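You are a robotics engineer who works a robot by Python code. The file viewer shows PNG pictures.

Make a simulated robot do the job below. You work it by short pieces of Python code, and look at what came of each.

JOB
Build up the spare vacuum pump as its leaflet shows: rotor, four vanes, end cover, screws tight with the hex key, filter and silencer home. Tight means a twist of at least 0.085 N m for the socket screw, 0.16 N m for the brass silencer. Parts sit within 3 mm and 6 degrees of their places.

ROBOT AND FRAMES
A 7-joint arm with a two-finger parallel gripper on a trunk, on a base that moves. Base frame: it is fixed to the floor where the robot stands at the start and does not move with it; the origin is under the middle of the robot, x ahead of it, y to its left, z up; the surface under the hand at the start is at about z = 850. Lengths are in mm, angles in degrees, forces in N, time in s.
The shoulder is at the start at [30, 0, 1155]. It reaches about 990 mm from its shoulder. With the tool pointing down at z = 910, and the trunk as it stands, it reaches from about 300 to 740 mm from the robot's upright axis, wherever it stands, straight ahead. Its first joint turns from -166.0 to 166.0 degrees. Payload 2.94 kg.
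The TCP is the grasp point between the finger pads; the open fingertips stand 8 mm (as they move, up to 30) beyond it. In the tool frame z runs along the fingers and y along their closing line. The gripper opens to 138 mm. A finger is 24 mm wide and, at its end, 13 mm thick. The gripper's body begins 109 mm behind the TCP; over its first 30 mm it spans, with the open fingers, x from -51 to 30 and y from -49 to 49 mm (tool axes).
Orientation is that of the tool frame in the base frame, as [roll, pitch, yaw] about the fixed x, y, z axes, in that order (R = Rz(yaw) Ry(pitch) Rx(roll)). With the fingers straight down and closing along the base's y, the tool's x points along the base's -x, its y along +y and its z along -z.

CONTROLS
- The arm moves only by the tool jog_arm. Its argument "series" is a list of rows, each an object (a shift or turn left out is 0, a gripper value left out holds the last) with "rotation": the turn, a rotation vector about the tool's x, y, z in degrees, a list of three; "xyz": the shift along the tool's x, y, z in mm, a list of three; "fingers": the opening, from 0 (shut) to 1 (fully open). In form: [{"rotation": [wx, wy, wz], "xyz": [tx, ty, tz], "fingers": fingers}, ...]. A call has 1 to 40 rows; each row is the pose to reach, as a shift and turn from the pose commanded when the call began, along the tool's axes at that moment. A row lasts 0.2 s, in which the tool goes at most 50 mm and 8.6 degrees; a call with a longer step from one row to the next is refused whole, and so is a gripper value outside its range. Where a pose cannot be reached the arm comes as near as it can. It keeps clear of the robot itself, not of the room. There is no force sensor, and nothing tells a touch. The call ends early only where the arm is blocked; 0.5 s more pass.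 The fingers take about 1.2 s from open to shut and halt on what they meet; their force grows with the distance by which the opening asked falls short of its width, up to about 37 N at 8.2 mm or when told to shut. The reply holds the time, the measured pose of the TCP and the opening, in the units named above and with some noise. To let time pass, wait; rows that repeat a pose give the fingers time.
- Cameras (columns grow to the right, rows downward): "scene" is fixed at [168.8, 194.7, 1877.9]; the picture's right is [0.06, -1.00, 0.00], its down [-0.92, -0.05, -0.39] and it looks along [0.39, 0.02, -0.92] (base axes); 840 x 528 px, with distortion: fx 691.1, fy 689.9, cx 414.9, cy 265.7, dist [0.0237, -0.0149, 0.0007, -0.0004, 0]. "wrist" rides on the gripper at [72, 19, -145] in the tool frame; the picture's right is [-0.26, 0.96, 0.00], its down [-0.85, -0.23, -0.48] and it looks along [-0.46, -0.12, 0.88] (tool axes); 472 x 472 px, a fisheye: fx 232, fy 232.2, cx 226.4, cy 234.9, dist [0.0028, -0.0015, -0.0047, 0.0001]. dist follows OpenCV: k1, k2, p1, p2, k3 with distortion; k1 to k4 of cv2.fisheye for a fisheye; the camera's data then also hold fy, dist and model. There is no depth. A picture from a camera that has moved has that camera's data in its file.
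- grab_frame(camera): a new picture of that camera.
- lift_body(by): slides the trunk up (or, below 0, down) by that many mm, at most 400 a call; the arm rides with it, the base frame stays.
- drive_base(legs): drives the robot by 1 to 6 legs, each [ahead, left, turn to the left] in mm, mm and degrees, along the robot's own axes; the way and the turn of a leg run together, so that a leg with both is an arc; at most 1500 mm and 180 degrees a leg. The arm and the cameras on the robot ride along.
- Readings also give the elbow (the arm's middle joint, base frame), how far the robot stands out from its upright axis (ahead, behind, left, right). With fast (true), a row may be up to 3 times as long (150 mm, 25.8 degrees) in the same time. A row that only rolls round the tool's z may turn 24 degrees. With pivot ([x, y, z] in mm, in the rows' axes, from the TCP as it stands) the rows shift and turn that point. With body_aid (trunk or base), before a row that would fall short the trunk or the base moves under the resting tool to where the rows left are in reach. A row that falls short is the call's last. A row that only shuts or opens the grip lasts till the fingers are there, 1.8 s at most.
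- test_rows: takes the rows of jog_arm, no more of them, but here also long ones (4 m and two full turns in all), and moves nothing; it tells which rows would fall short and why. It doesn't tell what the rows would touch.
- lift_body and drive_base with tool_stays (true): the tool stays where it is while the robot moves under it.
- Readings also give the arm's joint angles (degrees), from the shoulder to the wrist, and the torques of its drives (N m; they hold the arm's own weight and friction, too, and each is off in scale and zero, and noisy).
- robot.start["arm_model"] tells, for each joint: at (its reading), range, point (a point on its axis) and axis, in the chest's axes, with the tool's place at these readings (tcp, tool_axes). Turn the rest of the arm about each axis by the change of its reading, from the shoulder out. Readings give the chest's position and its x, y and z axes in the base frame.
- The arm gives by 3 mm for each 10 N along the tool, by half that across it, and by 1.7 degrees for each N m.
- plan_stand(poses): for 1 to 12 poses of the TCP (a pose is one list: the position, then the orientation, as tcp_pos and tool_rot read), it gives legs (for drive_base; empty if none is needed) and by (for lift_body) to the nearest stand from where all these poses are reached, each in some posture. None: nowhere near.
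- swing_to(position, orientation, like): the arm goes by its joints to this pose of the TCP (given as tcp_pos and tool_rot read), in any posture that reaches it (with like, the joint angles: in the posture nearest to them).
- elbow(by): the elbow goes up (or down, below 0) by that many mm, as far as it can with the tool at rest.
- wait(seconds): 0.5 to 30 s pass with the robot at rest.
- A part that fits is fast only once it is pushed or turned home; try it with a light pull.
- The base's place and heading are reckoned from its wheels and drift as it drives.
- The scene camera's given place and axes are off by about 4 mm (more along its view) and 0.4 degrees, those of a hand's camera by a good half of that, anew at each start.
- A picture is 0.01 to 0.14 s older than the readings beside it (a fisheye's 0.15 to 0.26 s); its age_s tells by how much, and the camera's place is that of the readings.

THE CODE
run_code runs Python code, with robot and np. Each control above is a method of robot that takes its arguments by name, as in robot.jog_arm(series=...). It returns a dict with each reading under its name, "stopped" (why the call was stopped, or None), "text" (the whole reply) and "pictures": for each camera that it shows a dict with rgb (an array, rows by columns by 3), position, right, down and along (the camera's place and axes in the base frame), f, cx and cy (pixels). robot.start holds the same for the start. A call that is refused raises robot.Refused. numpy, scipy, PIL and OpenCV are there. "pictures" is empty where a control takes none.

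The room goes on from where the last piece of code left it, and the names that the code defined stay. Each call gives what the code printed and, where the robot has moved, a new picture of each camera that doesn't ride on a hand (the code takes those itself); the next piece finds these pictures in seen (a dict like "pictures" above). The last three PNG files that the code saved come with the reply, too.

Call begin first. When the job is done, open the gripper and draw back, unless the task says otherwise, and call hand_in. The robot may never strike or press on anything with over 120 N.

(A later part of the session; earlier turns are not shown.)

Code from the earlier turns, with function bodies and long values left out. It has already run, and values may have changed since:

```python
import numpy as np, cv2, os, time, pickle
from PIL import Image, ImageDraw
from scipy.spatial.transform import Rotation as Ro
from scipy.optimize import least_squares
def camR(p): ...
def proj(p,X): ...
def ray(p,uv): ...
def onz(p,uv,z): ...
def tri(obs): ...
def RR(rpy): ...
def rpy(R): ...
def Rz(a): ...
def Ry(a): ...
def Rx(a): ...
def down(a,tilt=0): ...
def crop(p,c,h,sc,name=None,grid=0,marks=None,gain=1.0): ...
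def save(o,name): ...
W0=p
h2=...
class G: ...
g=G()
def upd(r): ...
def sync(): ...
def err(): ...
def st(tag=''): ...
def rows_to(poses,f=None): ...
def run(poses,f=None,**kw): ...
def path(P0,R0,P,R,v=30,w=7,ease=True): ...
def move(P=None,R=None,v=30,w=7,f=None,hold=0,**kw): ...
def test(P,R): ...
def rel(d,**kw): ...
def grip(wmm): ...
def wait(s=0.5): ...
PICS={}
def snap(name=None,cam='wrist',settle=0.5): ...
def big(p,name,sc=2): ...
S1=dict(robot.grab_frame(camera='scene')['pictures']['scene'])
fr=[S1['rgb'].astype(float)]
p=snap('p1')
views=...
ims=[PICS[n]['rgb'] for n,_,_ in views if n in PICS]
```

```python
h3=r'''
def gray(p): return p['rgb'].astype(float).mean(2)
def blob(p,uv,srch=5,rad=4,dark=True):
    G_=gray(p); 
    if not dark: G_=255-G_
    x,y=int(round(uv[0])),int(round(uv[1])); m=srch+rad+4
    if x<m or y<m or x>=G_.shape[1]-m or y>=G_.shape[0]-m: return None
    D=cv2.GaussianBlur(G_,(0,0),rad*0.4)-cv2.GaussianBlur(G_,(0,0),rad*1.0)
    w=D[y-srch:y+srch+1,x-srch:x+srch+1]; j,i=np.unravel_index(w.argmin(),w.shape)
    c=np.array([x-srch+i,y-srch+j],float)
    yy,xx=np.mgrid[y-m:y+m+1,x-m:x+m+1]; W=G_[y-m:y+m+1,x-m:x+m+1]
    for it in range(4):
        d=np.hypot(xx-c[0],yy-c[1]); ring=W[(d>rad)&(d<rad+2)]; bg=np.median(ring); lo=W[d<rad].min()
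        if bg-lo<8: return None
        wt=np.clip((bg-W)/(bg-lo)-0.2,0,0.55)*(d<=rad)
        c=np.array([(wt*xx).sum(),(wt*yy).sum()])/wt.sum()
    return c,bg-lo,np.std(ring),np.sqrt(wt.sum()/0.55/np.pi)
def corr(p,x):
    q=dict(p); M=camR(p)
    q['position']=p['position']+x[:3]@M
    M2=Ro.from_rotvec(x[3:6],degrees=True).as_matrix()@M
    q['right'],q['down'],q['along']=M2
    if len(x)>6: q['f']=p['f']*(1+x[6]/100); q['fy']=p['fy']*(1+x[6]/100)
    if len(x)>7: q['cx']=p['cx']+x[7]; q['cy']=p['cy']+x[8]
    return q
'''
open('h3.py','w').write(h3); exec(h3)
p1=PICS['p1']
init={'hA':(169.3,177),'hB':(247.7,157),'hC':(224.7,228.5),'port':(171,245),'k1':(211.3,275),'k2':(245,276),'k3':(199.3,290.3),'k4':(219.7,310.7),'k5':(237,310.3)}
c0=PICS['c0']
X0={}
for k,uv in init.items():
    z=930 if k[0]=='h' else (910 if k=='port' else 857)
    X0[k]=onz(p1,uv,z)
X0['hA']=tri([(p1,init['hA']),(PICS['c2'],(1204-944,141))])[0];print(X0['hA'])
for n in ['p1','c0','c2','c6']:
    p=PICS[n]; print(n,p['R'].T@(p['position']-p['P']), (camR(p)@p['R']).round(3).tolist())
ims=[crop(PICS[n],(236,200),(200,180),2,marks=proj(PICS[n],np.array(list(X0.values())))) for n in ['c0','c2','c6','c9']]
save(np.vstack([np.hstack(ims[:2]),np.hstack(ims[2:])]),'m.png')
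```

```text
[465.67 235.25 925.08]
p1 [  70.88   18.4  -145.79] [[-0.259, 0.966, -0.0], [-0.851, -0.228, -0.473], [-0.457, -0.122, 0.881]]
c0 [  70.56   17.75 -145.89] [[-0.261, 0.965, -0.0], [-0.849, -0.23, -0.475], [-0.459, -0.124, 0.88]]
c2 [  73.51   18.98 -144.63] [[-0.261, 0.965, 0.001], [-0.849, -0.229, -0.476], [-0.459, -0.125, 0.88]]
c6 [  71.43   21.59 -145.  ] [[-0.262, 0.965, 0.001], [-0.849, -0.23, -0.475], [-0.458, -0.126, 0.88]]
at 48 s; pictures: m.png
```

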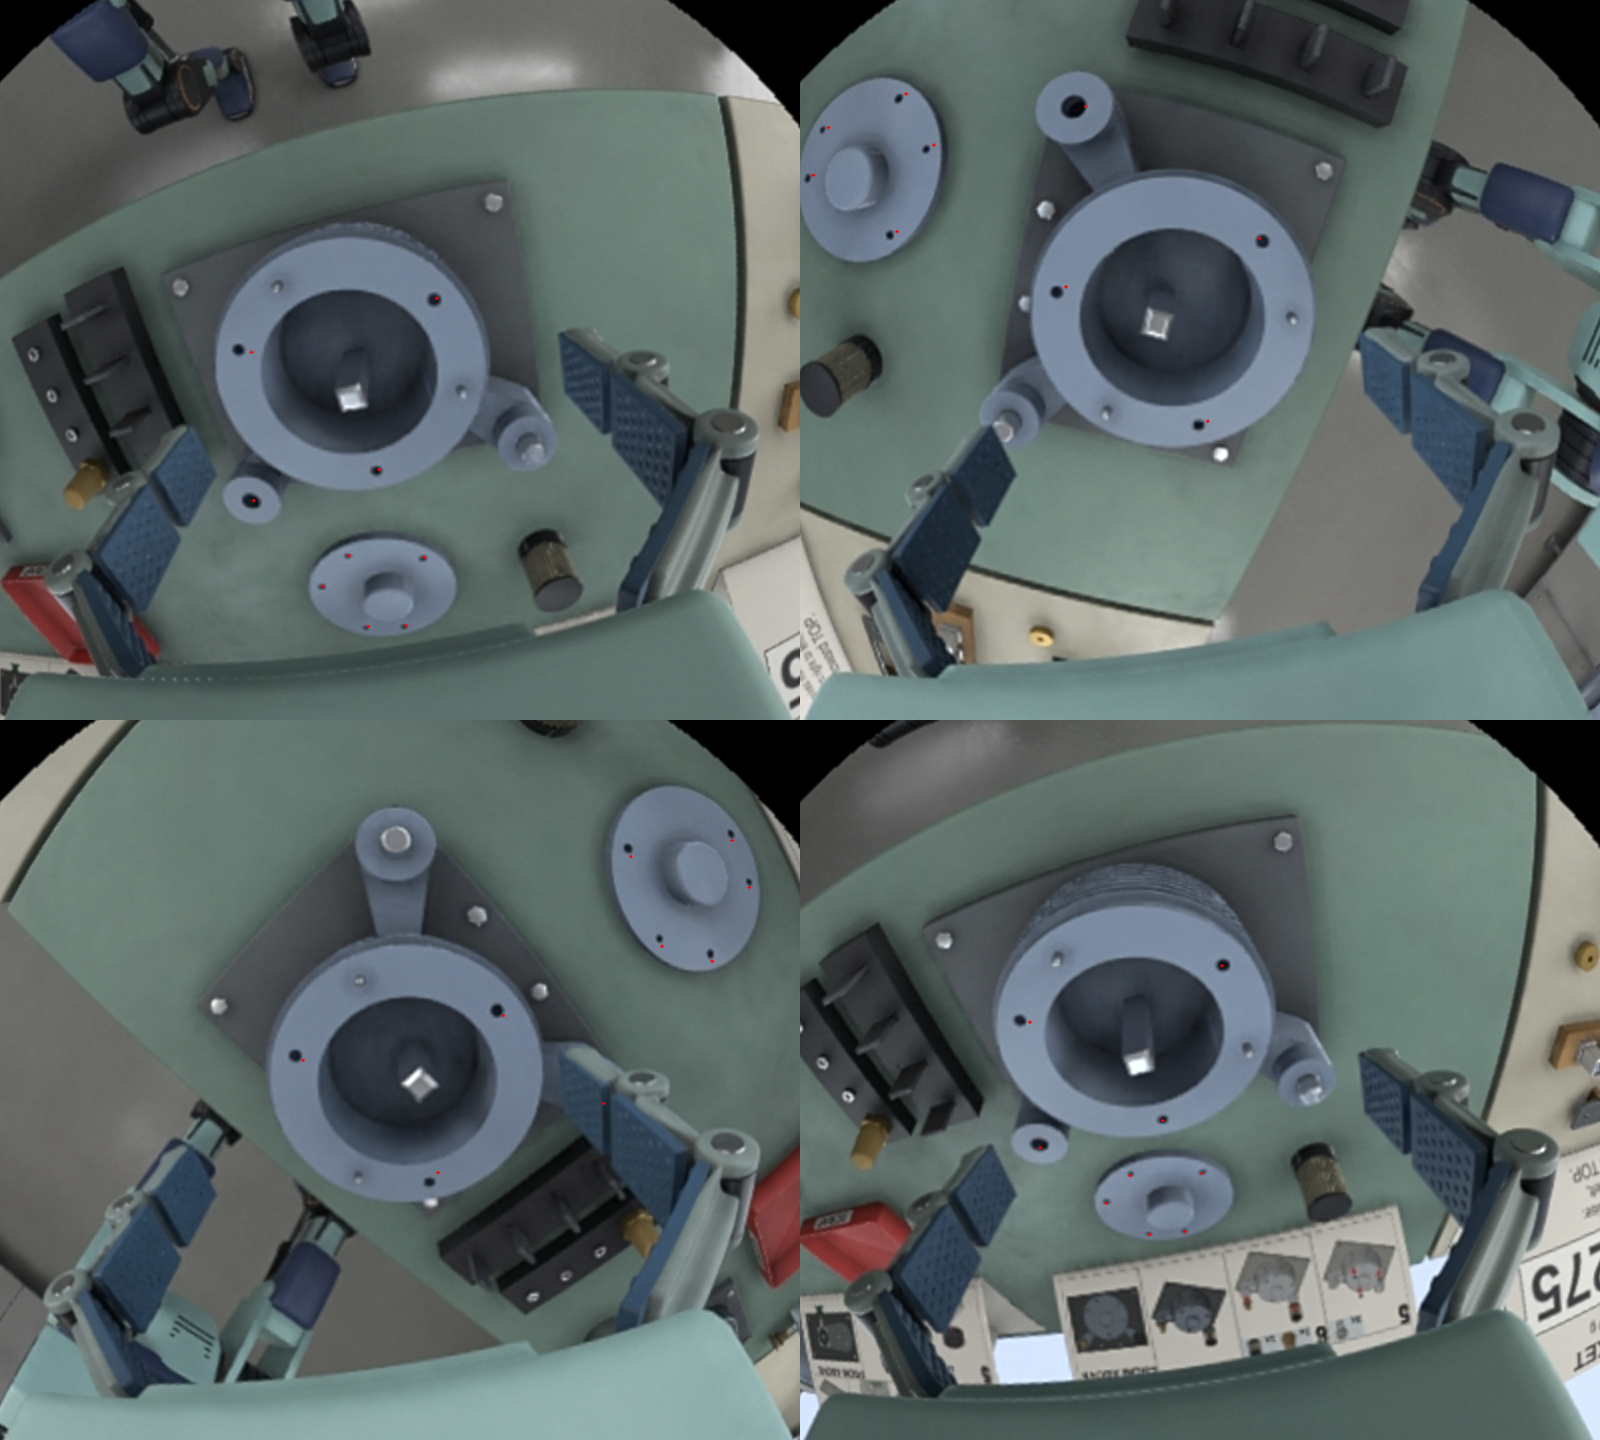

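```python
names=['p1']+['c%d'%i for i in range(10)]
A=[];b=[]
for n in names:
    p=PICS[n]; A.append(np.c_[p['R'],np.eye(3)]); b.append(p['position']-p['P'])
x,*_=np.linalg.lstsq(np.vstack(A),np.concatenate(b),rcond=None); print(x); print((np.vstack(A)@x-np.concatenate(b)).reshape(-1,3).T)
print(W0['position']-np.array([224.3,370.8,1191.8]), RR([-179.9,0.1,-180]).T@(W0['position']-np.array([224.3,370.8,1191.8])))
Mt0=Ro.from_matrix(np.array([camR(PICS[n])@PICS[n]['R'] for n in names])).mean().as_matrix()
print(Mt0.round(4).tolist())
for n in names: 
    p=PICS[n]; print(n,Ro.from_matrix(camR(p).T@Mt0@p['R'].T).as_rotvec(degrees=True))
```

```text
[  72.2    19.29 -146.47    1.35    0.67   -1.25]
[[-0.19 -0.89 -1.23  0.01  0.66  0.25  0.17 -1.08  1.77  1.13 -0.6 ]
 [ 0.29  0.49  0.79  0.64 -0.65 -0.9  -0.    0.68 -0.2  -1.37  0.24]
 [-0.57 -0.67  0.49  0.59  1.39 -0.45 -0.94  0.22  0.21 -0.36  0.1 ]]
[-71.5  20.2 144.7] [  71.25   19.95 -144.86]
[[-0.2611, 0.9653, 0.0001], [-0.8492, -0.2297, -0.4755], [-0.459, -0.1242, 0.8797]]
p1 [-0.06  0.12  0.12]
c0 [0.   0.04 0.02]
c1 [-0.07  0.    0.02]
c2 [0.04 0.   0.03]
c3 [ 0.09  0.04 -0.03]
c4 [ 0.05  0.04 -0.03]
c5 [-0.   -0.08 -0.21]
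c6 [-0.    0.08 -0.06]
c7 [-0.07 -0.02  0.07]
c8 [-0.02 -0.11  0.07]
c9 [0.01 0.14 0.08]
at 48 s; pictures: none, as the robot has not moved
```

```python
c_t=np.array([72,19,-145.])
def fromtool(p):
    q=dict(p); q['position']=p['P']+p['R']@c_t; q['right'],q['down'],q['along']=Mt0@p['R'].T; return q
X0['hA']=onz(p1,init['hA'],930)
rad={'h':4.5,'p':6.5,'k':3}
OBS=[]
for n in names:
    p=PICS[n]
    for k,X in X0.items():
        uv=proj(p,X)[0]
        b=blob(p,uv,srch=7,rad={'h':5,'p':7,'k':3}[k[0]])
        if b is None: continue
        c,con,sd,r_=b
        if con>35 and sd<con*0.16: OBS.append((n,k,c))
print(len(OBS),[(n,[k for m,k,c in OBS if m==n]) for n in names])
keys=list(X0)
def BA(base,npar,obs):
    B={n:base(PICS[n]) for n in names}
    def res(x):
        C={n:corr(B[n],x[:npar]) for n in names}; X=x[npar:].reshape(-1,3)
        return np.concatenate([proj(C[n],X[keys.index(k)])[0]-c for n,k,c in obs])
    s=least_squares(res,np.r_[np.zeros(npar),np.array([X0[k] for k in keys]).ravel()],loss='soft_l1',f_scale=0.5)
    return s
for nm,base in [('cam',lambda p:p),('tool',fromtool)]:
  for npar in (6,9):
    s=BA(base,npar,OBS); r=s.fun.reshape(-1,2)
    print(nm,npar,'rms',np.sqrt((r**2).mean()),'med',np.median(np.abs(r)),s.x[:npar]); 
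    if npar==6:
        print(s.x[npar:].reshape(-1,3))
        for n in names: print(n,np.mean([r[i] for i,o in enumerate(OBS) if o[0]==n],0),np.std([r[i] for i,o in enumerate(OBS) if o[0]==n],0))
```

```text
80 [('p1', ['hA', 'hB', 'hC', 'port', 'k2', 'k3', 'k5']), ('c0', ['hA', 'hB', 'hC', 'port', 'k2', 'k3', 'k5']), ('c1', ['hA', 'hB', 'hC', 'port', 'k1', 'k3', 'k4']), ('c2', ['hA', 'hB', 'hC', 'port', 'k1', 'k2', 'k3', 'k4', 'k5']), ('c3', ['hA', 'hB', 'hC', 'port', 'k1', 'k2', 'k3', 'k4', 'k5']), ('c4', ['hA', 'hB', 'hC', 'port', 'k1', 'k2', 'k3', 'k4', 'k5']), ('c5', ['hA', 'hB', 'hC', 'port', 'k1', 'k3']), ('c6', ['hA', 'hB', 'hC', 'k1', 'k2', 'k3', 'k4', 'k5']), ('c7', ['hA', 'hB', 'hC', 'port', 'k1', 'k2', 'k4', 'k5']), ('c8', ['hA', 'hB', 'hC', 'port']), ('c9', ['hA', 'hB', 'hC', 'port', 'k2', 'k3'])]
cam 6 rms 0.49720484790849945 med 0.25595250277284265 [ 1.17 -0.82  9.1   0.01 -0.61  0.94]
[[462.94 235.99 932.67]
 [393.71 299.32 932.42]
 [483.21 327.67 932.6 ]
 [560.11 283.74 908.19]
 [607.16 380.96 859.23]
 [575.15 434.1  859.28]
 [653.17 381.61 859.02]
 [681.99 445.65 858.07]
 [659.24 475.02 859.38]]
p1 [-0.02 -0.13] [0.14 0.12]
c0 [0.81 0.02] [0.16 0.11]
c1 [0.17 0.86] [0.11 0.11]
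c2 [-0.25 -0.44] [0.17 0.2 ]
c3 [ 0.58 -0.22] [0.22 0.11]
c4 [-0.08  0.16] [0.07 0.05]
c5 [-0.37 -0.56] [0.13 0.1 ]
c6 [-0.32 -0.13] [0.07 0.11]
c7 [0.23 0.41] [0.21 0.12]
c8 [-1.85  0.29] [0.35 0.28]
c9 [-0.06  0.08] [0.23 0.03]
cam 9 rms 0.4856704483362331 med 0.23803346172132933 [ 1.22  0.75  6.24  0.68 -0.36  0.93  1.23 -0.91  4.08]
tool 6 rms 0.45783215576024916 med 0.3155991606246715 [ 2.95  0.23  7.06  0.01 -0.07  0.05]
[[460.39 235.07 934.89]
 [392.4  299.53 935.14]
 [482.33 326.34 934.85]
 [559.07 280.99 909.66]
 [607.9  377.77 860.36]
 [577.03 431.43 860.55]
 [654.47 377.86 859.63]
 [683.39 440.76 860.46]
 [663.15 471.52 859.55]]
p1 [ 0.16 -0.52] [0.13 0.07]
c0 [0.35 0.4 ] [0.12 0.11]
c1 [-0.63 -0.13] [0.27 0.04]
c2 [-0.02 -0.75] [0.14 0.26]
c3 [0.84 0.45] [0.14 0.28]
c4 [0.19 0.54] [0.13 0.1 ]
c5 [-0.49 -0.17] [0.11 0.25]
c6 [0.03 0.14] [0.11 0.1 ]
c7 [-0.36 -0.5 ] [0.22 0.08]
c8 [-0.01  0.11] [0.17 0.1 ]
c9 [-0.3   0.15] [0.27 0.22]
tool 9 rms 0.3966903904266132 med 0.2843356406698234 [ 2.92  3.32  0.93  1.35  0.66  0.12  2.8  -2.95  8.35]
at 48 s; pictures: none, as the robot has not moved
```

```python
PICS['p1']['Pc']=np.array([430,292,1060.]);PICS['p1']['Rc']=down(48)
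for n,P,R in views: PICS[n]['Pc']=np.array(P,float);PICS[n]['Rc']=R
def fromcmd(p):
    q=dict(p); q['position']=p['Pc']+p['Rc']@c_t; q['right'],q['down'],q['along']=Mt0@p['Rc'].T; return q
def fromavg(p):
    q=dict(p); q['position']=(fromtool(p)['position']+p['position'])/2; return q
def fromavg3(p):
    q=dict(p); q['position']=(fromtool(p)['position']+p['position']+fromcmd(p)['position'])/3; return q
def fromcmdP(p):
    q=dict(p); q['position']=fromcmd(p)['position']; return q
for nm,base in [('cmd',fromcmd),('avg',fromavg),('avg3',fromavg3),('cmdP',fromcmdP)]:
    npar=6
    s=BA(base,npar,OBS); r=s.fun.reshape(-1,2)
    print(nm,npar,'rms',np.sqrt((r**2).mean()),'med',np.median(np.abs(r)),s.x[:npar]); 
    print(s.x[npar:].reshape(-1,3)[[0,1,2,3,4]].tolist())
    print(np.array([np.mean([r[i] for i,o in enumerate(OBS) if o[0]==n],0) for n in names]).T)
for n in names:
    p=PICS[n]; print(n,'cam-cmd',p['position']-fromcmd(p)['position'],'tool-cmd',p['P']-p['Pc'],'rot cam-cmd',Ro.from_matrix(camR(p).T@camR(fromcmd(p))).as_rotvec(degrees=True))
```

```text
cmd 6 rms 0.37099457476195813 med 0.24044292261257283 [ 2.61  0.46  5.67  0.01 -0.17  0.18]
[[461.1682050505167, 233.8903594303256, 934.5958630841163], [392.16849137194373, 298.99713398849184, 934.18615019374], [483.1401069512352, 326.35945184013946, 934.3831672843767], [559.9726458587912, 280.5713989253802, 910.3578863052542], [610.0973076946007, 378.57978834331504, 859.0240670230896]]
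[[-0.33 -0.1  -0.1  -0.36  0.37  0.15  0.08 -0.21  0.69  0.09 -0.21]
 [ 0.35 -0.65  0.09 -0.22  0.34 -0.17 -0.09  0.49 -0.13 -0.13 -0.02]]
avg 6 rms 0.3839901801298455 med 0.19437190844809393 [ 1.98 -0.73  8.4   0.04 -0.36  0.55]
[[461.6960736724723, 235.4296854426545, 932.9133039085184], [392.880083792765, 299.36199314591346, 932.9895399274641], [482.69072693975596, 327.10060310943874, 932.9473326961413], [559.6197824257242, 282.51700114820136, 908.2418757586843], [607.4025782057417, 379.49805706333666, 859.3308160687413]]
[[-0.02  0.59 -0.15  0.    0.84  0.08 -0.31 -0.03 -0.11 -0.71 -0.37]
 [-0.14  0.18  0.47 -0.55  0.    0.32 -0.64  0.02 -0.16  0.14  0.11]]
avg3 6 rms 0.31519773690101377 med 0.16549802627888965 [ 2.24 -0.51  8.37  0.01 -0.3   0.49]
[[461.44800875094353, 235.17116668415363, 933.2365134606032], [392.68627896294487, 299.2449049790589, 933.190108371964], [482.57757332226055, 326.863634405979, 933.1368883862082], [559.2674762249248, 282.0409845994814, 908.8263019683303], [607.584963663548, 379.1753450718717, 859.238163163763]]
[[-0.1   0.47 -0.08 -0.1   0.49  0.08 -0.19 -0.04 -0.01 -0.39 -0.3 ]
 [ 0.07 -0.14  0.37 -0.52  0.05  0.15 -0.74  0.22 -0.2   0.23  0.19]]
cmdP 6 rms 0.4053643758757387 med 0.1943829469907854 [ 2.74 -0.11  7.66 -0.01 -0.19  0.44]
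[[460.9946526628902, 234.37883184047456, 933.9565924352776], [392.0918077377002, 298.75389614768216, 933.5406661816356], [482.3826788482482, 326.331997000248, 933.6292524658763], [558.8724575204576, 281.1332855733542, 910.0152534546953], [607.907200045552, 378.67231012233884, 859.4380203787098]]
[[-0.27  0.18  0.19 -0.11 -0.07  0.14 -0.06 -0.05  0.16  0.15 -0.15]
 [ 0.47 -0.83  0.13 -0.39  0.15 -0.15 -0.81  0.86 -0.15  0.27  0.37]]
p1 cam-cmd [ 2.3   1.19 -0.1 ] tool-cmd [ 1.3  0.8 -0.8] rot cam-cmd [ 0.08  0.13 -0.18]
c0 cam-cmd [ 1.   -0.01 -0.8 ] tool-cmd [-0.7 -0.2 -1.6] rot cam-cmd [ 0.14  0.04 -0.28]
c1 cam-cmd [ 1.22  0.35 -0.6 ] tool-cmd [-1.1  1.  -0.2] rot cam-cmd [ 0.03  0.03 -0.08]
c2 cam-cmd [ 1.12  0.95 -0.9 ] tool-cmd [-0.6  1.3 -0.4] rot cam-cmd [0.06 0.1  0.03]
c3 cam-cmd [ 2.01  2.2  -0.9 ] tool-cmd [0.8 0.7 0.2] rot cam-cmd [-0.06  0.17  0.17]
c4 cam-cmd [ 0.5   1.49 -0.9 ] tool-cmd [-0.5 -0.2 -1.7] rot cam-cmd [-0.02  0.1   0.07]
c5 cam-cmd [ 1.38  1.65 -0.3 ] tool-cmd [ 0.7  0.7 -1.3] rot cam-cmd [-0.12 -0.16  0.09]
c6 cam-cmd [ 2.08 -0.55 -0.6 ] tool-cmd [-0.3 -0.8 -0.6] rot cam-cmd [-0.    0.08  0.14]
c7 cam-cmd [ 1.19  1.3  -1.7 ] tool-cmd [ 1.5  0.5 -1.9] rot cam-cmd [ 0.14 -0.08 -0.13]
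c8 cam-cmd [ 0.51  3.21 -0.28] tool-cmd [-0.1  0.7 -0.9] rot cam-cmd [-0.03  0.03  0.04]
c9 cam-cmd [ 1.28  1.32 -0.43] tool-cmd [ 0.   0.9 -0.6] rot cam-cmd [-0.06  0.2  -0.02]
at 48 s; pictures: none, as the robot has not moved
```

```python
def snap(name=None,cam='wrist',settle=0.5,n=1):
    if settle: wait(settle)
    p=dict(robot.grab_frame(camera=cam)['pictures'][cam]); p['P']=g.P.copy(); p['R']=g.R.copy(); p['w']=g.w; p['q']=g.q.copy(); p['Pc']=g.Pc.copy(); p['Rc']=g.Rc.copy(); p['tq']=g.tq.copy()
    if n>1:
        fr=[p['rgb'].astype(float)]
        for i in range(n-1):
            wait(0.5); fr.append(robot.grab_frame(camera=cam)['pictures'][cam]['rgb'].astype(float))
        p['rgb']=np.mean(fr,0).round().astype(np.uint8)
    if name: PICS[name]=p
    return p
move([380,400,1050],down(48)); move([330,470,1000],down(48))
ims=[]
for wv in (138,100,60,30,12,0):
    grip(wv); p=snap('g%d'%wv,n=2); print(wv,g.w,g.P)
    ims.append(crop(p,(236,270),(200,110),2.3,gain=1.3))
save(np.vstack([np.hstack(ims[i:i+2]) for i in (0,2,4)]),'m.png')
```

```text
138 138.0 [ 329.7  469.5 1000.7]
100 99.8 [ 329.7  469.5 1000.7]
60 60.1 [ 329.7  469.5 1000.7]
30 29.9 [ 329.7  469.5 1000.7]
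12 11.9 [ 329.7  469.5 1000.7]
0 0.0 [ 329.7  469.5 1000.7]
at 62 s; pictures: scene, m.png
```

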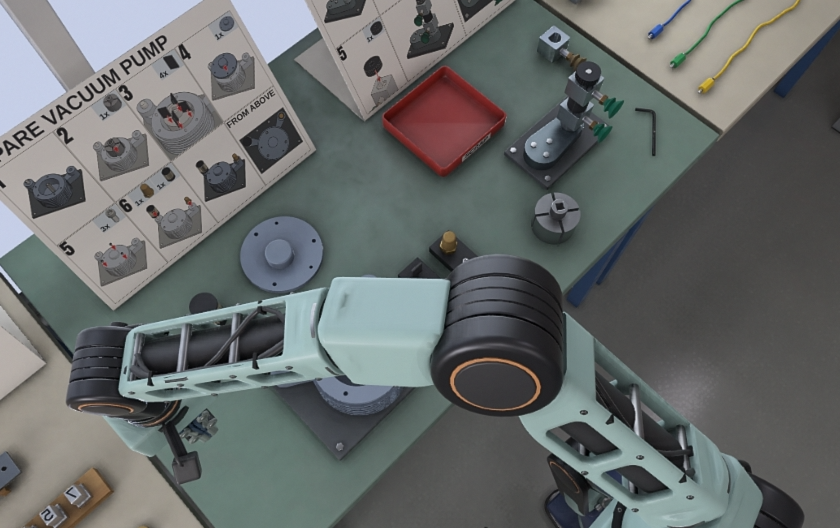

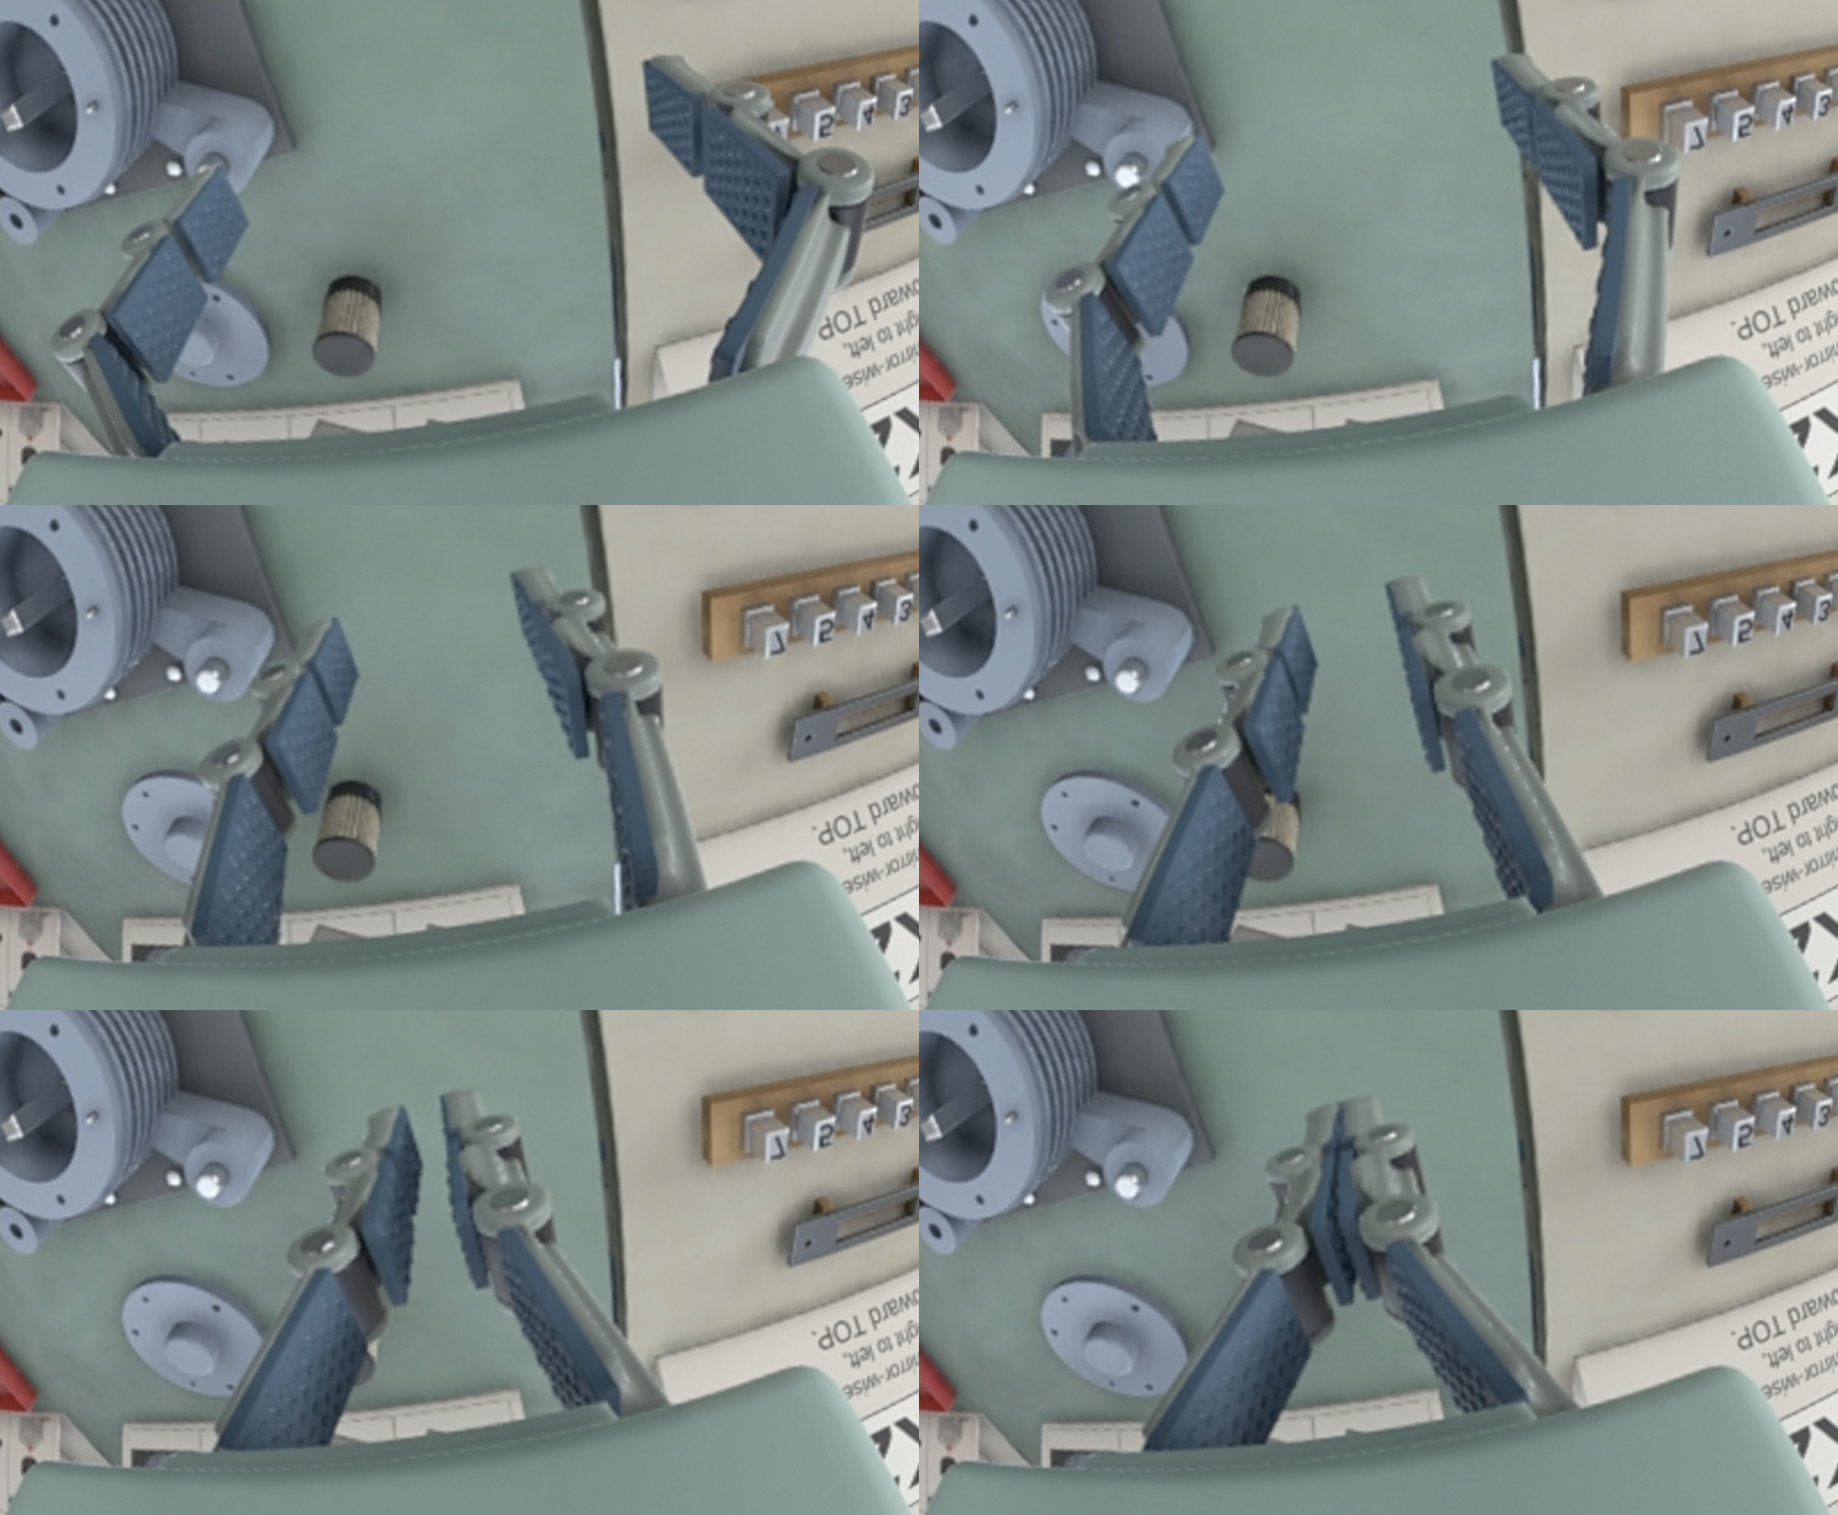

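```python
pickle.dump(PICS,open('pics.pk','wb'))
def tc(x6):
    p=dict(PICS['p1']); p['position']=c_t.copy(); p['right'],p['down'],p['along']=Mt0; return corr(p,np.array(x6))
ims=[]
for wv,cs in [(138,[(130,255),(330,208)]),(60,[(178,232),(270,208)]),(12,[(205,222),(240,218)])]:
    row=[crop(PICS['g%d'%wv],c,(30,30),9,grid=10,gain=1.3) for c in cs]
    ims.append(np.vstack(row))
save(np.hstack(ims),'m.png')
for x6 in ([0]*6,[2.24,-0.51,8.37,0.01,-0.3,0.49],[2.6,0.46,5.67,0,-0.17,0.18]):
    print(tc(x6)['position'],proj(tc(x6),[[12,-69,8],[-12,-69,8],[12,69,8],[-12,69,8]]).tolist())
```

```text
[  72.   19. -145.] [[138.04157885785497, 232.87187496833405], [150.11193765254444, 257.6739345961423], [315.55465179170864, 188.4506329947063], [318.6369095197022, 217.93281546470496]]
[  68.01   20.24 -137.39] [[130.12692753348213, 232.60622378049226], [142.76689118285515, 258.51120316567335], [316.25726400692474, 187.47616321535136], [319.1492989830852, 218.54959884604295]]
[  68.33   20.7  -140.23] [[131.5996966274948, 231.9166767594915], [144.12238620916835, 257.44973010929453], [314.5471425928748, 186.37454520267727], [317.71896165740986, 217.00429634104572]]
at 62 s; pictures: m.png
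```

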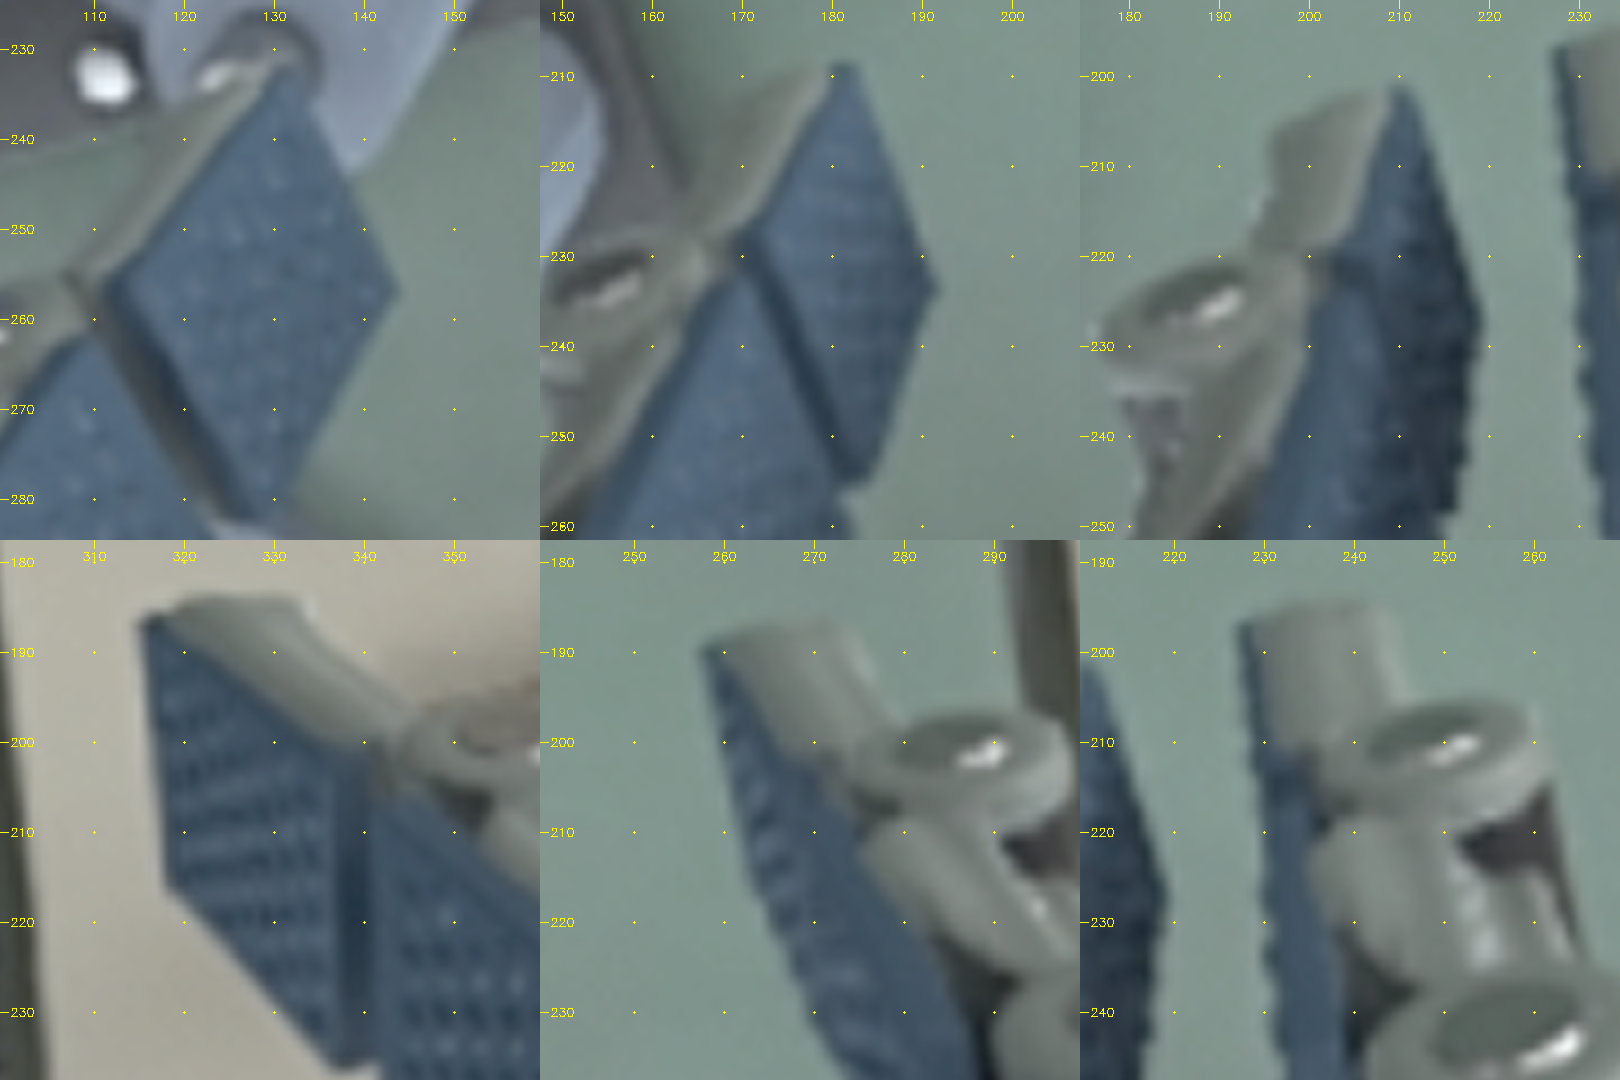

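```python
FC=[([12,-69,8],(132.2,231.8)),([-12,-69,8],(144,257)),([12,69,8],(314.6,186.3)),([-12,69,8],(317.9,216.2))]
def base(p):
    a,b=fromtool(p),fromcmd(p); q=dict(p)
    q['position']=0.25*a['position']+0.25*(p['position']-np.array([1.2,0.6,0.2]))+0.5*b['position']
    q['right'],q['down'],q['along']=Ro.from_matrix(np.array([camR(p),camR(a),camR(b)])).mean([1,1,1]).as_matrix()
    return q
def wcorr(p,y):
    # small shift and turn (base axes) about the TCP
    q=dict(p); dR=Ro.from_rotvec(y[3:6],degrees=True).as_matrix()
    q['position']=p['Pc']+dR@(p['position']-p['Pc'])+y[:3]; q['right'],q['down'],q['along']=camR(p)@dR.T; return q
B={n:base(PICS[n]) for n in names}
def res(x):
    m=x[:6]; Y=x[6:6+6*len(names)].reshape(-1,6); X=x[6+6*len(names):].reshape(-1,3)
    C={n:wcorr(corr(B[n],m),Y[i]) for i,n in enumerate(names)}
    r=[(proj(C[n],X[keys.index(k)])[0]-c)/0.15 for n,k,c in OBS]
    r.append((Y/np.array([.4,.4,.4,.08,.08,.08])).ravel())
    r.append(m/np.array([2.5,2.5,5,.25,.25,.25]))
    T=tc(m); r+= [(proj(T,a)[0]-b)/0.5 for a,b in FC]
    r.append((X[:3,2]-X[:3,2].mean())/0.1); r.append((X[4:,2]-X[4:,2].mean())/0.1)
    return np.concatenate(r)
s=least_squares(res,np.r_[np.zeros(6+6*len(names)),np.array([X0[k] for k in keys]).ravel()],loss='soft_l1',f_scale=2)
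MNT=s.x[:6].copy(); print('mount',MNT); Y=s.x[6:6+6*len(names)].reshape(-1,6); print(Y); LM=dict(zip(keys,s.x[6+6*len(names):].reshape(-1,3))); 
for k in LM: print(k,LM[k])
print('img rms',0.15*np.sqrt((s.fun[:2*len(OBS)]**2).mean()))
cov=np.linalg.inv(s.jac.T@s.jac); print('sd',np.sqrt(np.diag(cov))[:6],np.sqrt(np.diag(cov))[-27:-24])
TC=tc(MNT); print(TC['position'])
CAMS={n:wcorr(corr(B[n],MNT),Y[i]) for i,n in enumerate(names)}
def onplane(p,uv,n,d):
    r=ray(p,uv)[0]; n=np.array(n,float); return p['position']+r*(d-p['position']@n)/(r@n)
for wv,pts in [(138,[b for a,b in FC]),(60,[(182.6,208.6),(191.8,233.5),(257.2,189.8),(262.3,216)]),(12,[(211.2,201.3),(219.3,227),(226.6,197.2),(229.5,223)])]:
    print(wv,[onplane(TC,uv,[1,0,0],x).round(1).tolist() for uv,x in zip(pts,(12,-12,12,-12))])
```

```text
mount [ 2.58  0.67  5.5  -0.   -0.14  0.12]
[[ 0.17 -0.04 -0.21  0.03  0.   -0.02]
 [-0.82 -0.04  0.23  0.05  0.01  0.01]
 [ 0.02  0.01  0.26  0.03 -0.02  0.03]
 [ 0.32 -0.04  0.27  0.   -0.1  -0.07]
 [-0.52 -0.08  0.13  0.    0.04  0.05]
 [ 0.24  0.17  0.22  0.   -0.    0.03]
 [-0.48  0.16 -0.3  -0.03  0.01 -0.04]
 [ 0.06 -0.24 -0.09 -0.05  0.06  0.03]
 [ 0.13  0.44 -0.13  0.03 -0.03 -0.06]
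 [ 0.11 -0.39 -0.48 -0.01  0.02 -0.03]
 [ 0.49  0.06  0.05 -0.03 -0.    0.07]]
hA [461.02 234.23 934.58]
hB [392.13 299.32 934.54]
hC [482.96 326.51 934.54]
port [560.1  280.82 909.77]
k1 [609.44 378.47 859.79]
k2 [578.08 432.85 859.81]
k3 [655.72 378.47 859.8 ]
k4 [685.56 442.26 859.79]
k5 [663.98 472.9  859.8 ]
img rms 0.05588712086440131
sd [0.25 0.25 0.45 0.05 0.07 0.11] [0.24 0.25 0.65]
[  68.23   20.66 -140.48]
138 [[12.0, -68.5, 7.7], [-12.0, -69.5, 8.6], [12.0, 68.9, 7.5], [-12.0, 69.4, 8.6]]
60 [[12.0, -29.9, 27.8], [-12.0, -30.6, 29.9], [12.0, 29.9, 27.3], [-12.0, 29.6, 30.9]]
12 [[12.0, -6.2, 27.1], [-12.0, -6.6, 29.6], [12.0, 6.0, 27.5], [-12.0, 2.1, 32.4]]
at 62 s; pictures: none, as the robot has not moved
```

```python
h4=r'''
def cam(p): return corr(base(p),MNT)
def tipz(w): return 30-(69-np.sqrt(69**2-((w-37)/2)**2))
def ortho(c,ctr,h,res=0.1,ang=0,gain=1.0,grid=0,name=None):
    # top view on plane z=ctr[2]; picture right = direction ang, up = ang+90
    if np.isscalar(h): h=(h,h)
    xs=np.arange(-h[0],h[0],res); ys=np.arange(h[1],-h[1],-res); xx,yy=np.meshgrid(xs,ys)
    X=np.c_[xx.ravel(),yy.ravel(),np.zeros(xx.size)]@Rz(ang).T+np.array(ctr,float)
    uv=proj(c,X).astype(np.float32).reshape(xx.shape+(2,))
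    o=cv2.remap(c['rgb'],uv[...,0],uv[...,1],cv2.INTER_CUBIC)
    if gain!=1: o=(255*(o/255.)**(1/gain)).astype(np.uint8)
    if grid:
        for a in np.arange(-(h[0]//grid)*grid,h[0],grid):
            for b in np.arange(-(h[1]//grid)*grid,h[1],grid):
                cv2.circle(o,(int(round((a+h[0])/res)),int(round((h[1]-b)/res))),2 if (a==0 and b==0) else 1,(255,0,0) if (a==0 or b==0) else (255,255,0),-1)
    if name: save(o,name)
    return o
def tile(ims,nc,name='m.png'):
    H=max(i.shape[0] for i in ims);W=max(i.shape[1] for i in ims)
    ims=[np.pad(i,((0,H-i.shape[0]+2),(0,W-i.shape[1]+2),(0,0))) for i in ims]
    while len(ims)%nc: ims.append(np.zeros_like(ims[0]))
    save(np.vstack([np.hstack(ims[i:i+nc]) for i in range(0,len(ims),nc)]),name)
'''
open('h4.py','w').write(h4); exec(h4)
grip(138)
move([400,380,1020],down(48)); move([560,160,1020],down(48))
views=[('v0',[560,160,985],down(48)),('v1',[570,150,950],down(48)),('v2',[570,150,960],down(-42)),('v3',[570,150,960],down(138)),('v4',[690,0,990],down(100)),('v5',[690,0,960],down(48)),('v6',[680,10,975],down(-30))]
for n,P,R in views[:4]:
    t=test(P,R)
    if 'every row' not in t: print(n,t); continue
    if n in('v2','v3'): rel([0,0,40]); move(np.array(P)+[0,0,40],R,w=8)
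    move(P,R,w=8); snap(n,settle=0.7,n=3); st(n)
tile([crop(PICS[n],(236,200),(170,150),2.6,gain=1.4) for n in ['v0','v1','v2','v3']],2)
```

```text
v0 t 71.0 P [559.  160.3 984.9] rpy [-179.9, 0.1, -132.2] w 137.9 e [-1.   0.3 -0.1] [ 0.01 -0.14 -0.2 ] q [ 33.   23.   28.4 114.2 -15.   46.2   3.3] tq [ -0.3  -13.71   1.59  -6.28   0.03   0.03  -0.03] cz 1154.7 
v1 t 73.5 P [570.8 150.  949.2] rpy [180.0, 0.1, -132.3] w 137.9 e [ 0.8  0.  -0.8] [ 0.07 -0.07 -0.3 ] q [ 32.8  27.1  26.  115.  -17.7  41.5   3.4] tq [ -0.12 -14.6    1.49  -5.77   0.03   0.02  -0.03] cz 1154.7 
v2 t 80.1 P [568.6 150.7 960.7] rpy [180.0, -0.2, 138.3] w 137.9 e [-1.4  0.7  0.7] [0.13 0.15 0.3 ] q [ 18.5  23.9   8.9 114.9  -5.1  41.5  82.2] tq [ -0.3  -14.98   0.38  -6.09   0.04  -0.02   0.  ] cz 1154.5 
v3 t 89.1 P [571.1 151.5 959.9] rpy [179.9, 0.0, -41.9] w 137.9 e [ 1.1  1.5 -0.1] [-0.07  0.07  0.1 ] q [ 46.9  30.9  44.2 114.3 -29.5  46.6 -76.6] tq [ -0.29 -13.71   3.16  -5.55   0.01   0.03  -0.02] cz 1154.6
at 89 s; pictures: scene, m.png
```

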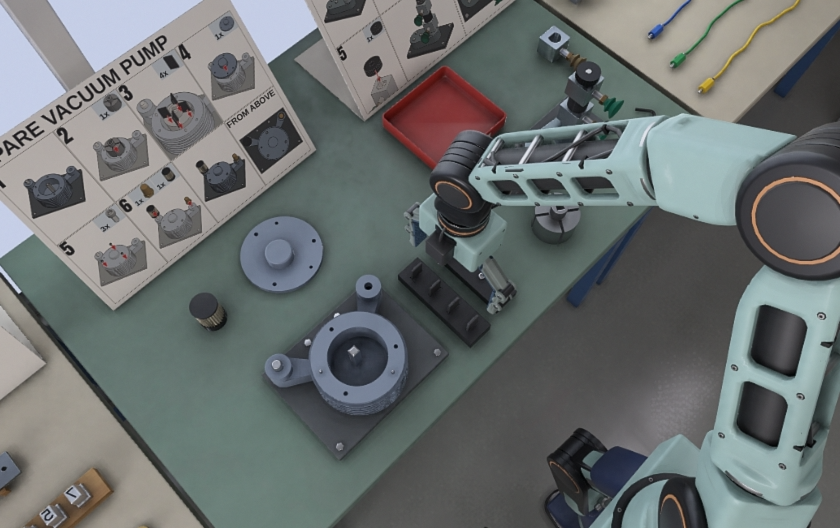

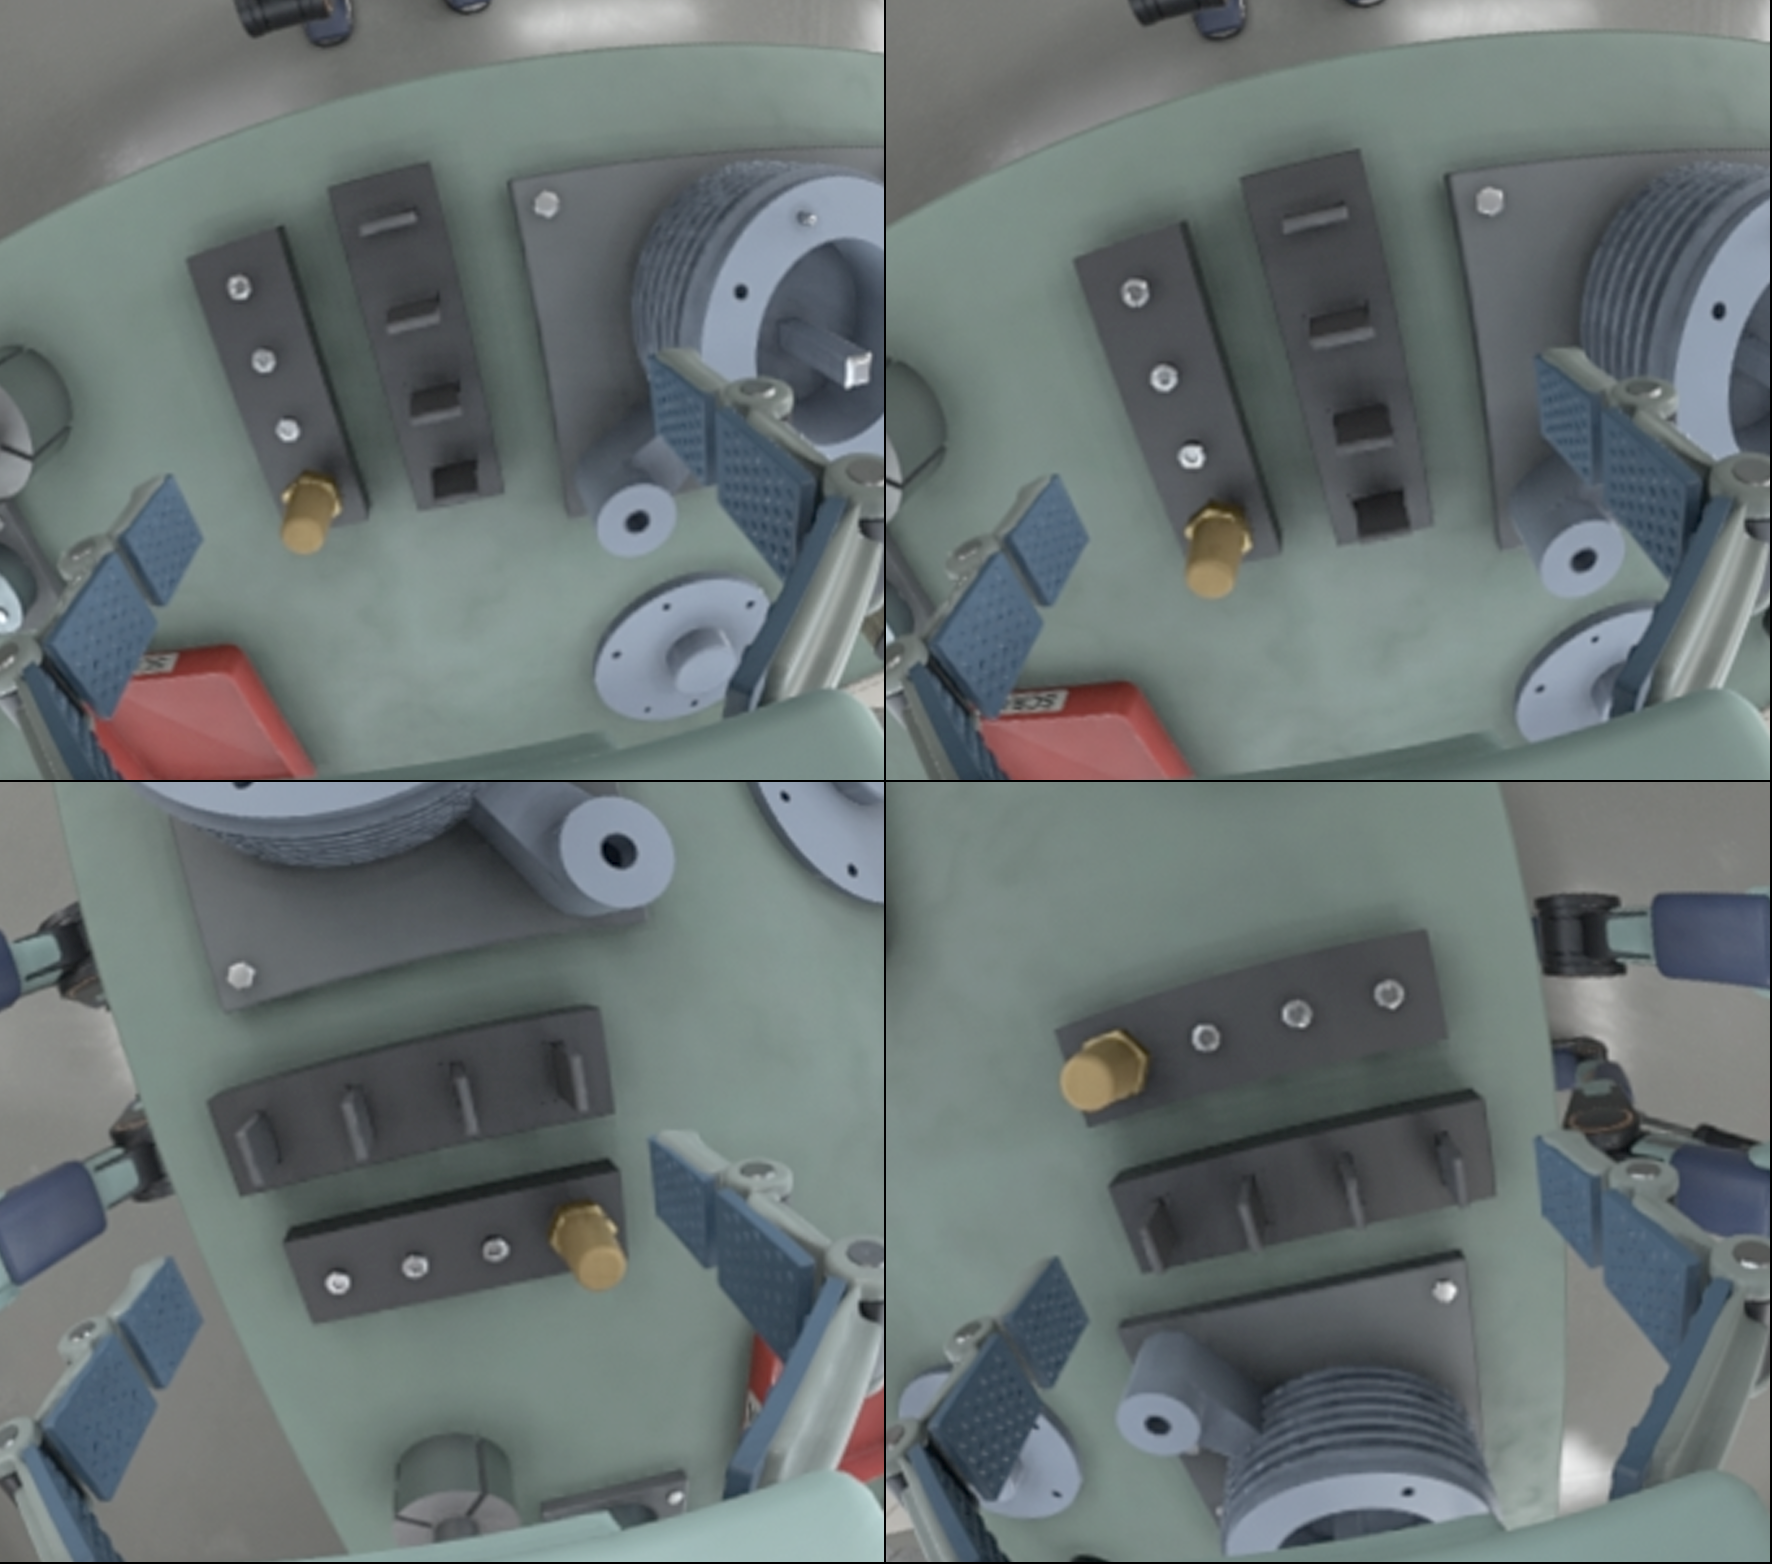

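```python
print(onz(S1,(574,127),875), onz(S1,(588,71),1000),onz(S1,(588,71),980))
rel([0,0,40])
for n,P,R in [('v4',[680,0,990],down(100)),('v5',[690,0,960],down(48)),('v6',[680,10,975],down(-30))]:
    t=test(P,R)
    if 'every row' not in t: print(n,t); continue
    move(P,R,w=8); snap(n,settle=0.7,n=3); st(n)
tile([crop(PICS[n],(216,200),(170,150),2.6,gain=1.4) for n in ['v4','v5','v6']],2)
```

```text
[869.57 -39.83 875.  ] [ 887.9   -35.71 1000.  ] [904.28 -40.96 980.  ]
v4 t 94.2 P [679.1   1.  988.6] rpy [179.9, 0.4, -79.8] w 137.9 e [-0.9  1.  -1.4] [0.38 0.17 0.2 ] q [ 61.7  29.8  34.9 105.3 -20.8  51.6 -70.2] tq [ -0.32 -15.32   2.68  -6.51   0.02   0.01   0.  ] cz 1154.5 
v5 t 98.4 P [690.    0.8 959.1] rpy [180.0, 0.1, -132.0] w 137.9 e [ 0.   0.8 -0.9] [ 0.07 -0.07  0.  ] q [ 50.4  31.2  20.2 104.4 -14.1  46.9 -24. ] tq [ -0.14 -16.53   1.61  -6.36   0.02   0.    -0.01] cz 1154.5 
v6 t 103.0 P [681.4  10.9 971.3] rpy [179.9, -0.3, 150.1] w 137.9 e [ 1.4  0.9 -3.7] [0.24 0.21 0.1 ] q [ 35.7  27.5   3.2 105.3  -1.6  47.3  45.3] tq [ -0.37 -16.55   0.11  -6.71   0.05   0.01  -0.02] cz 1154.1
at 103 s; pictures: scene, m.png
```

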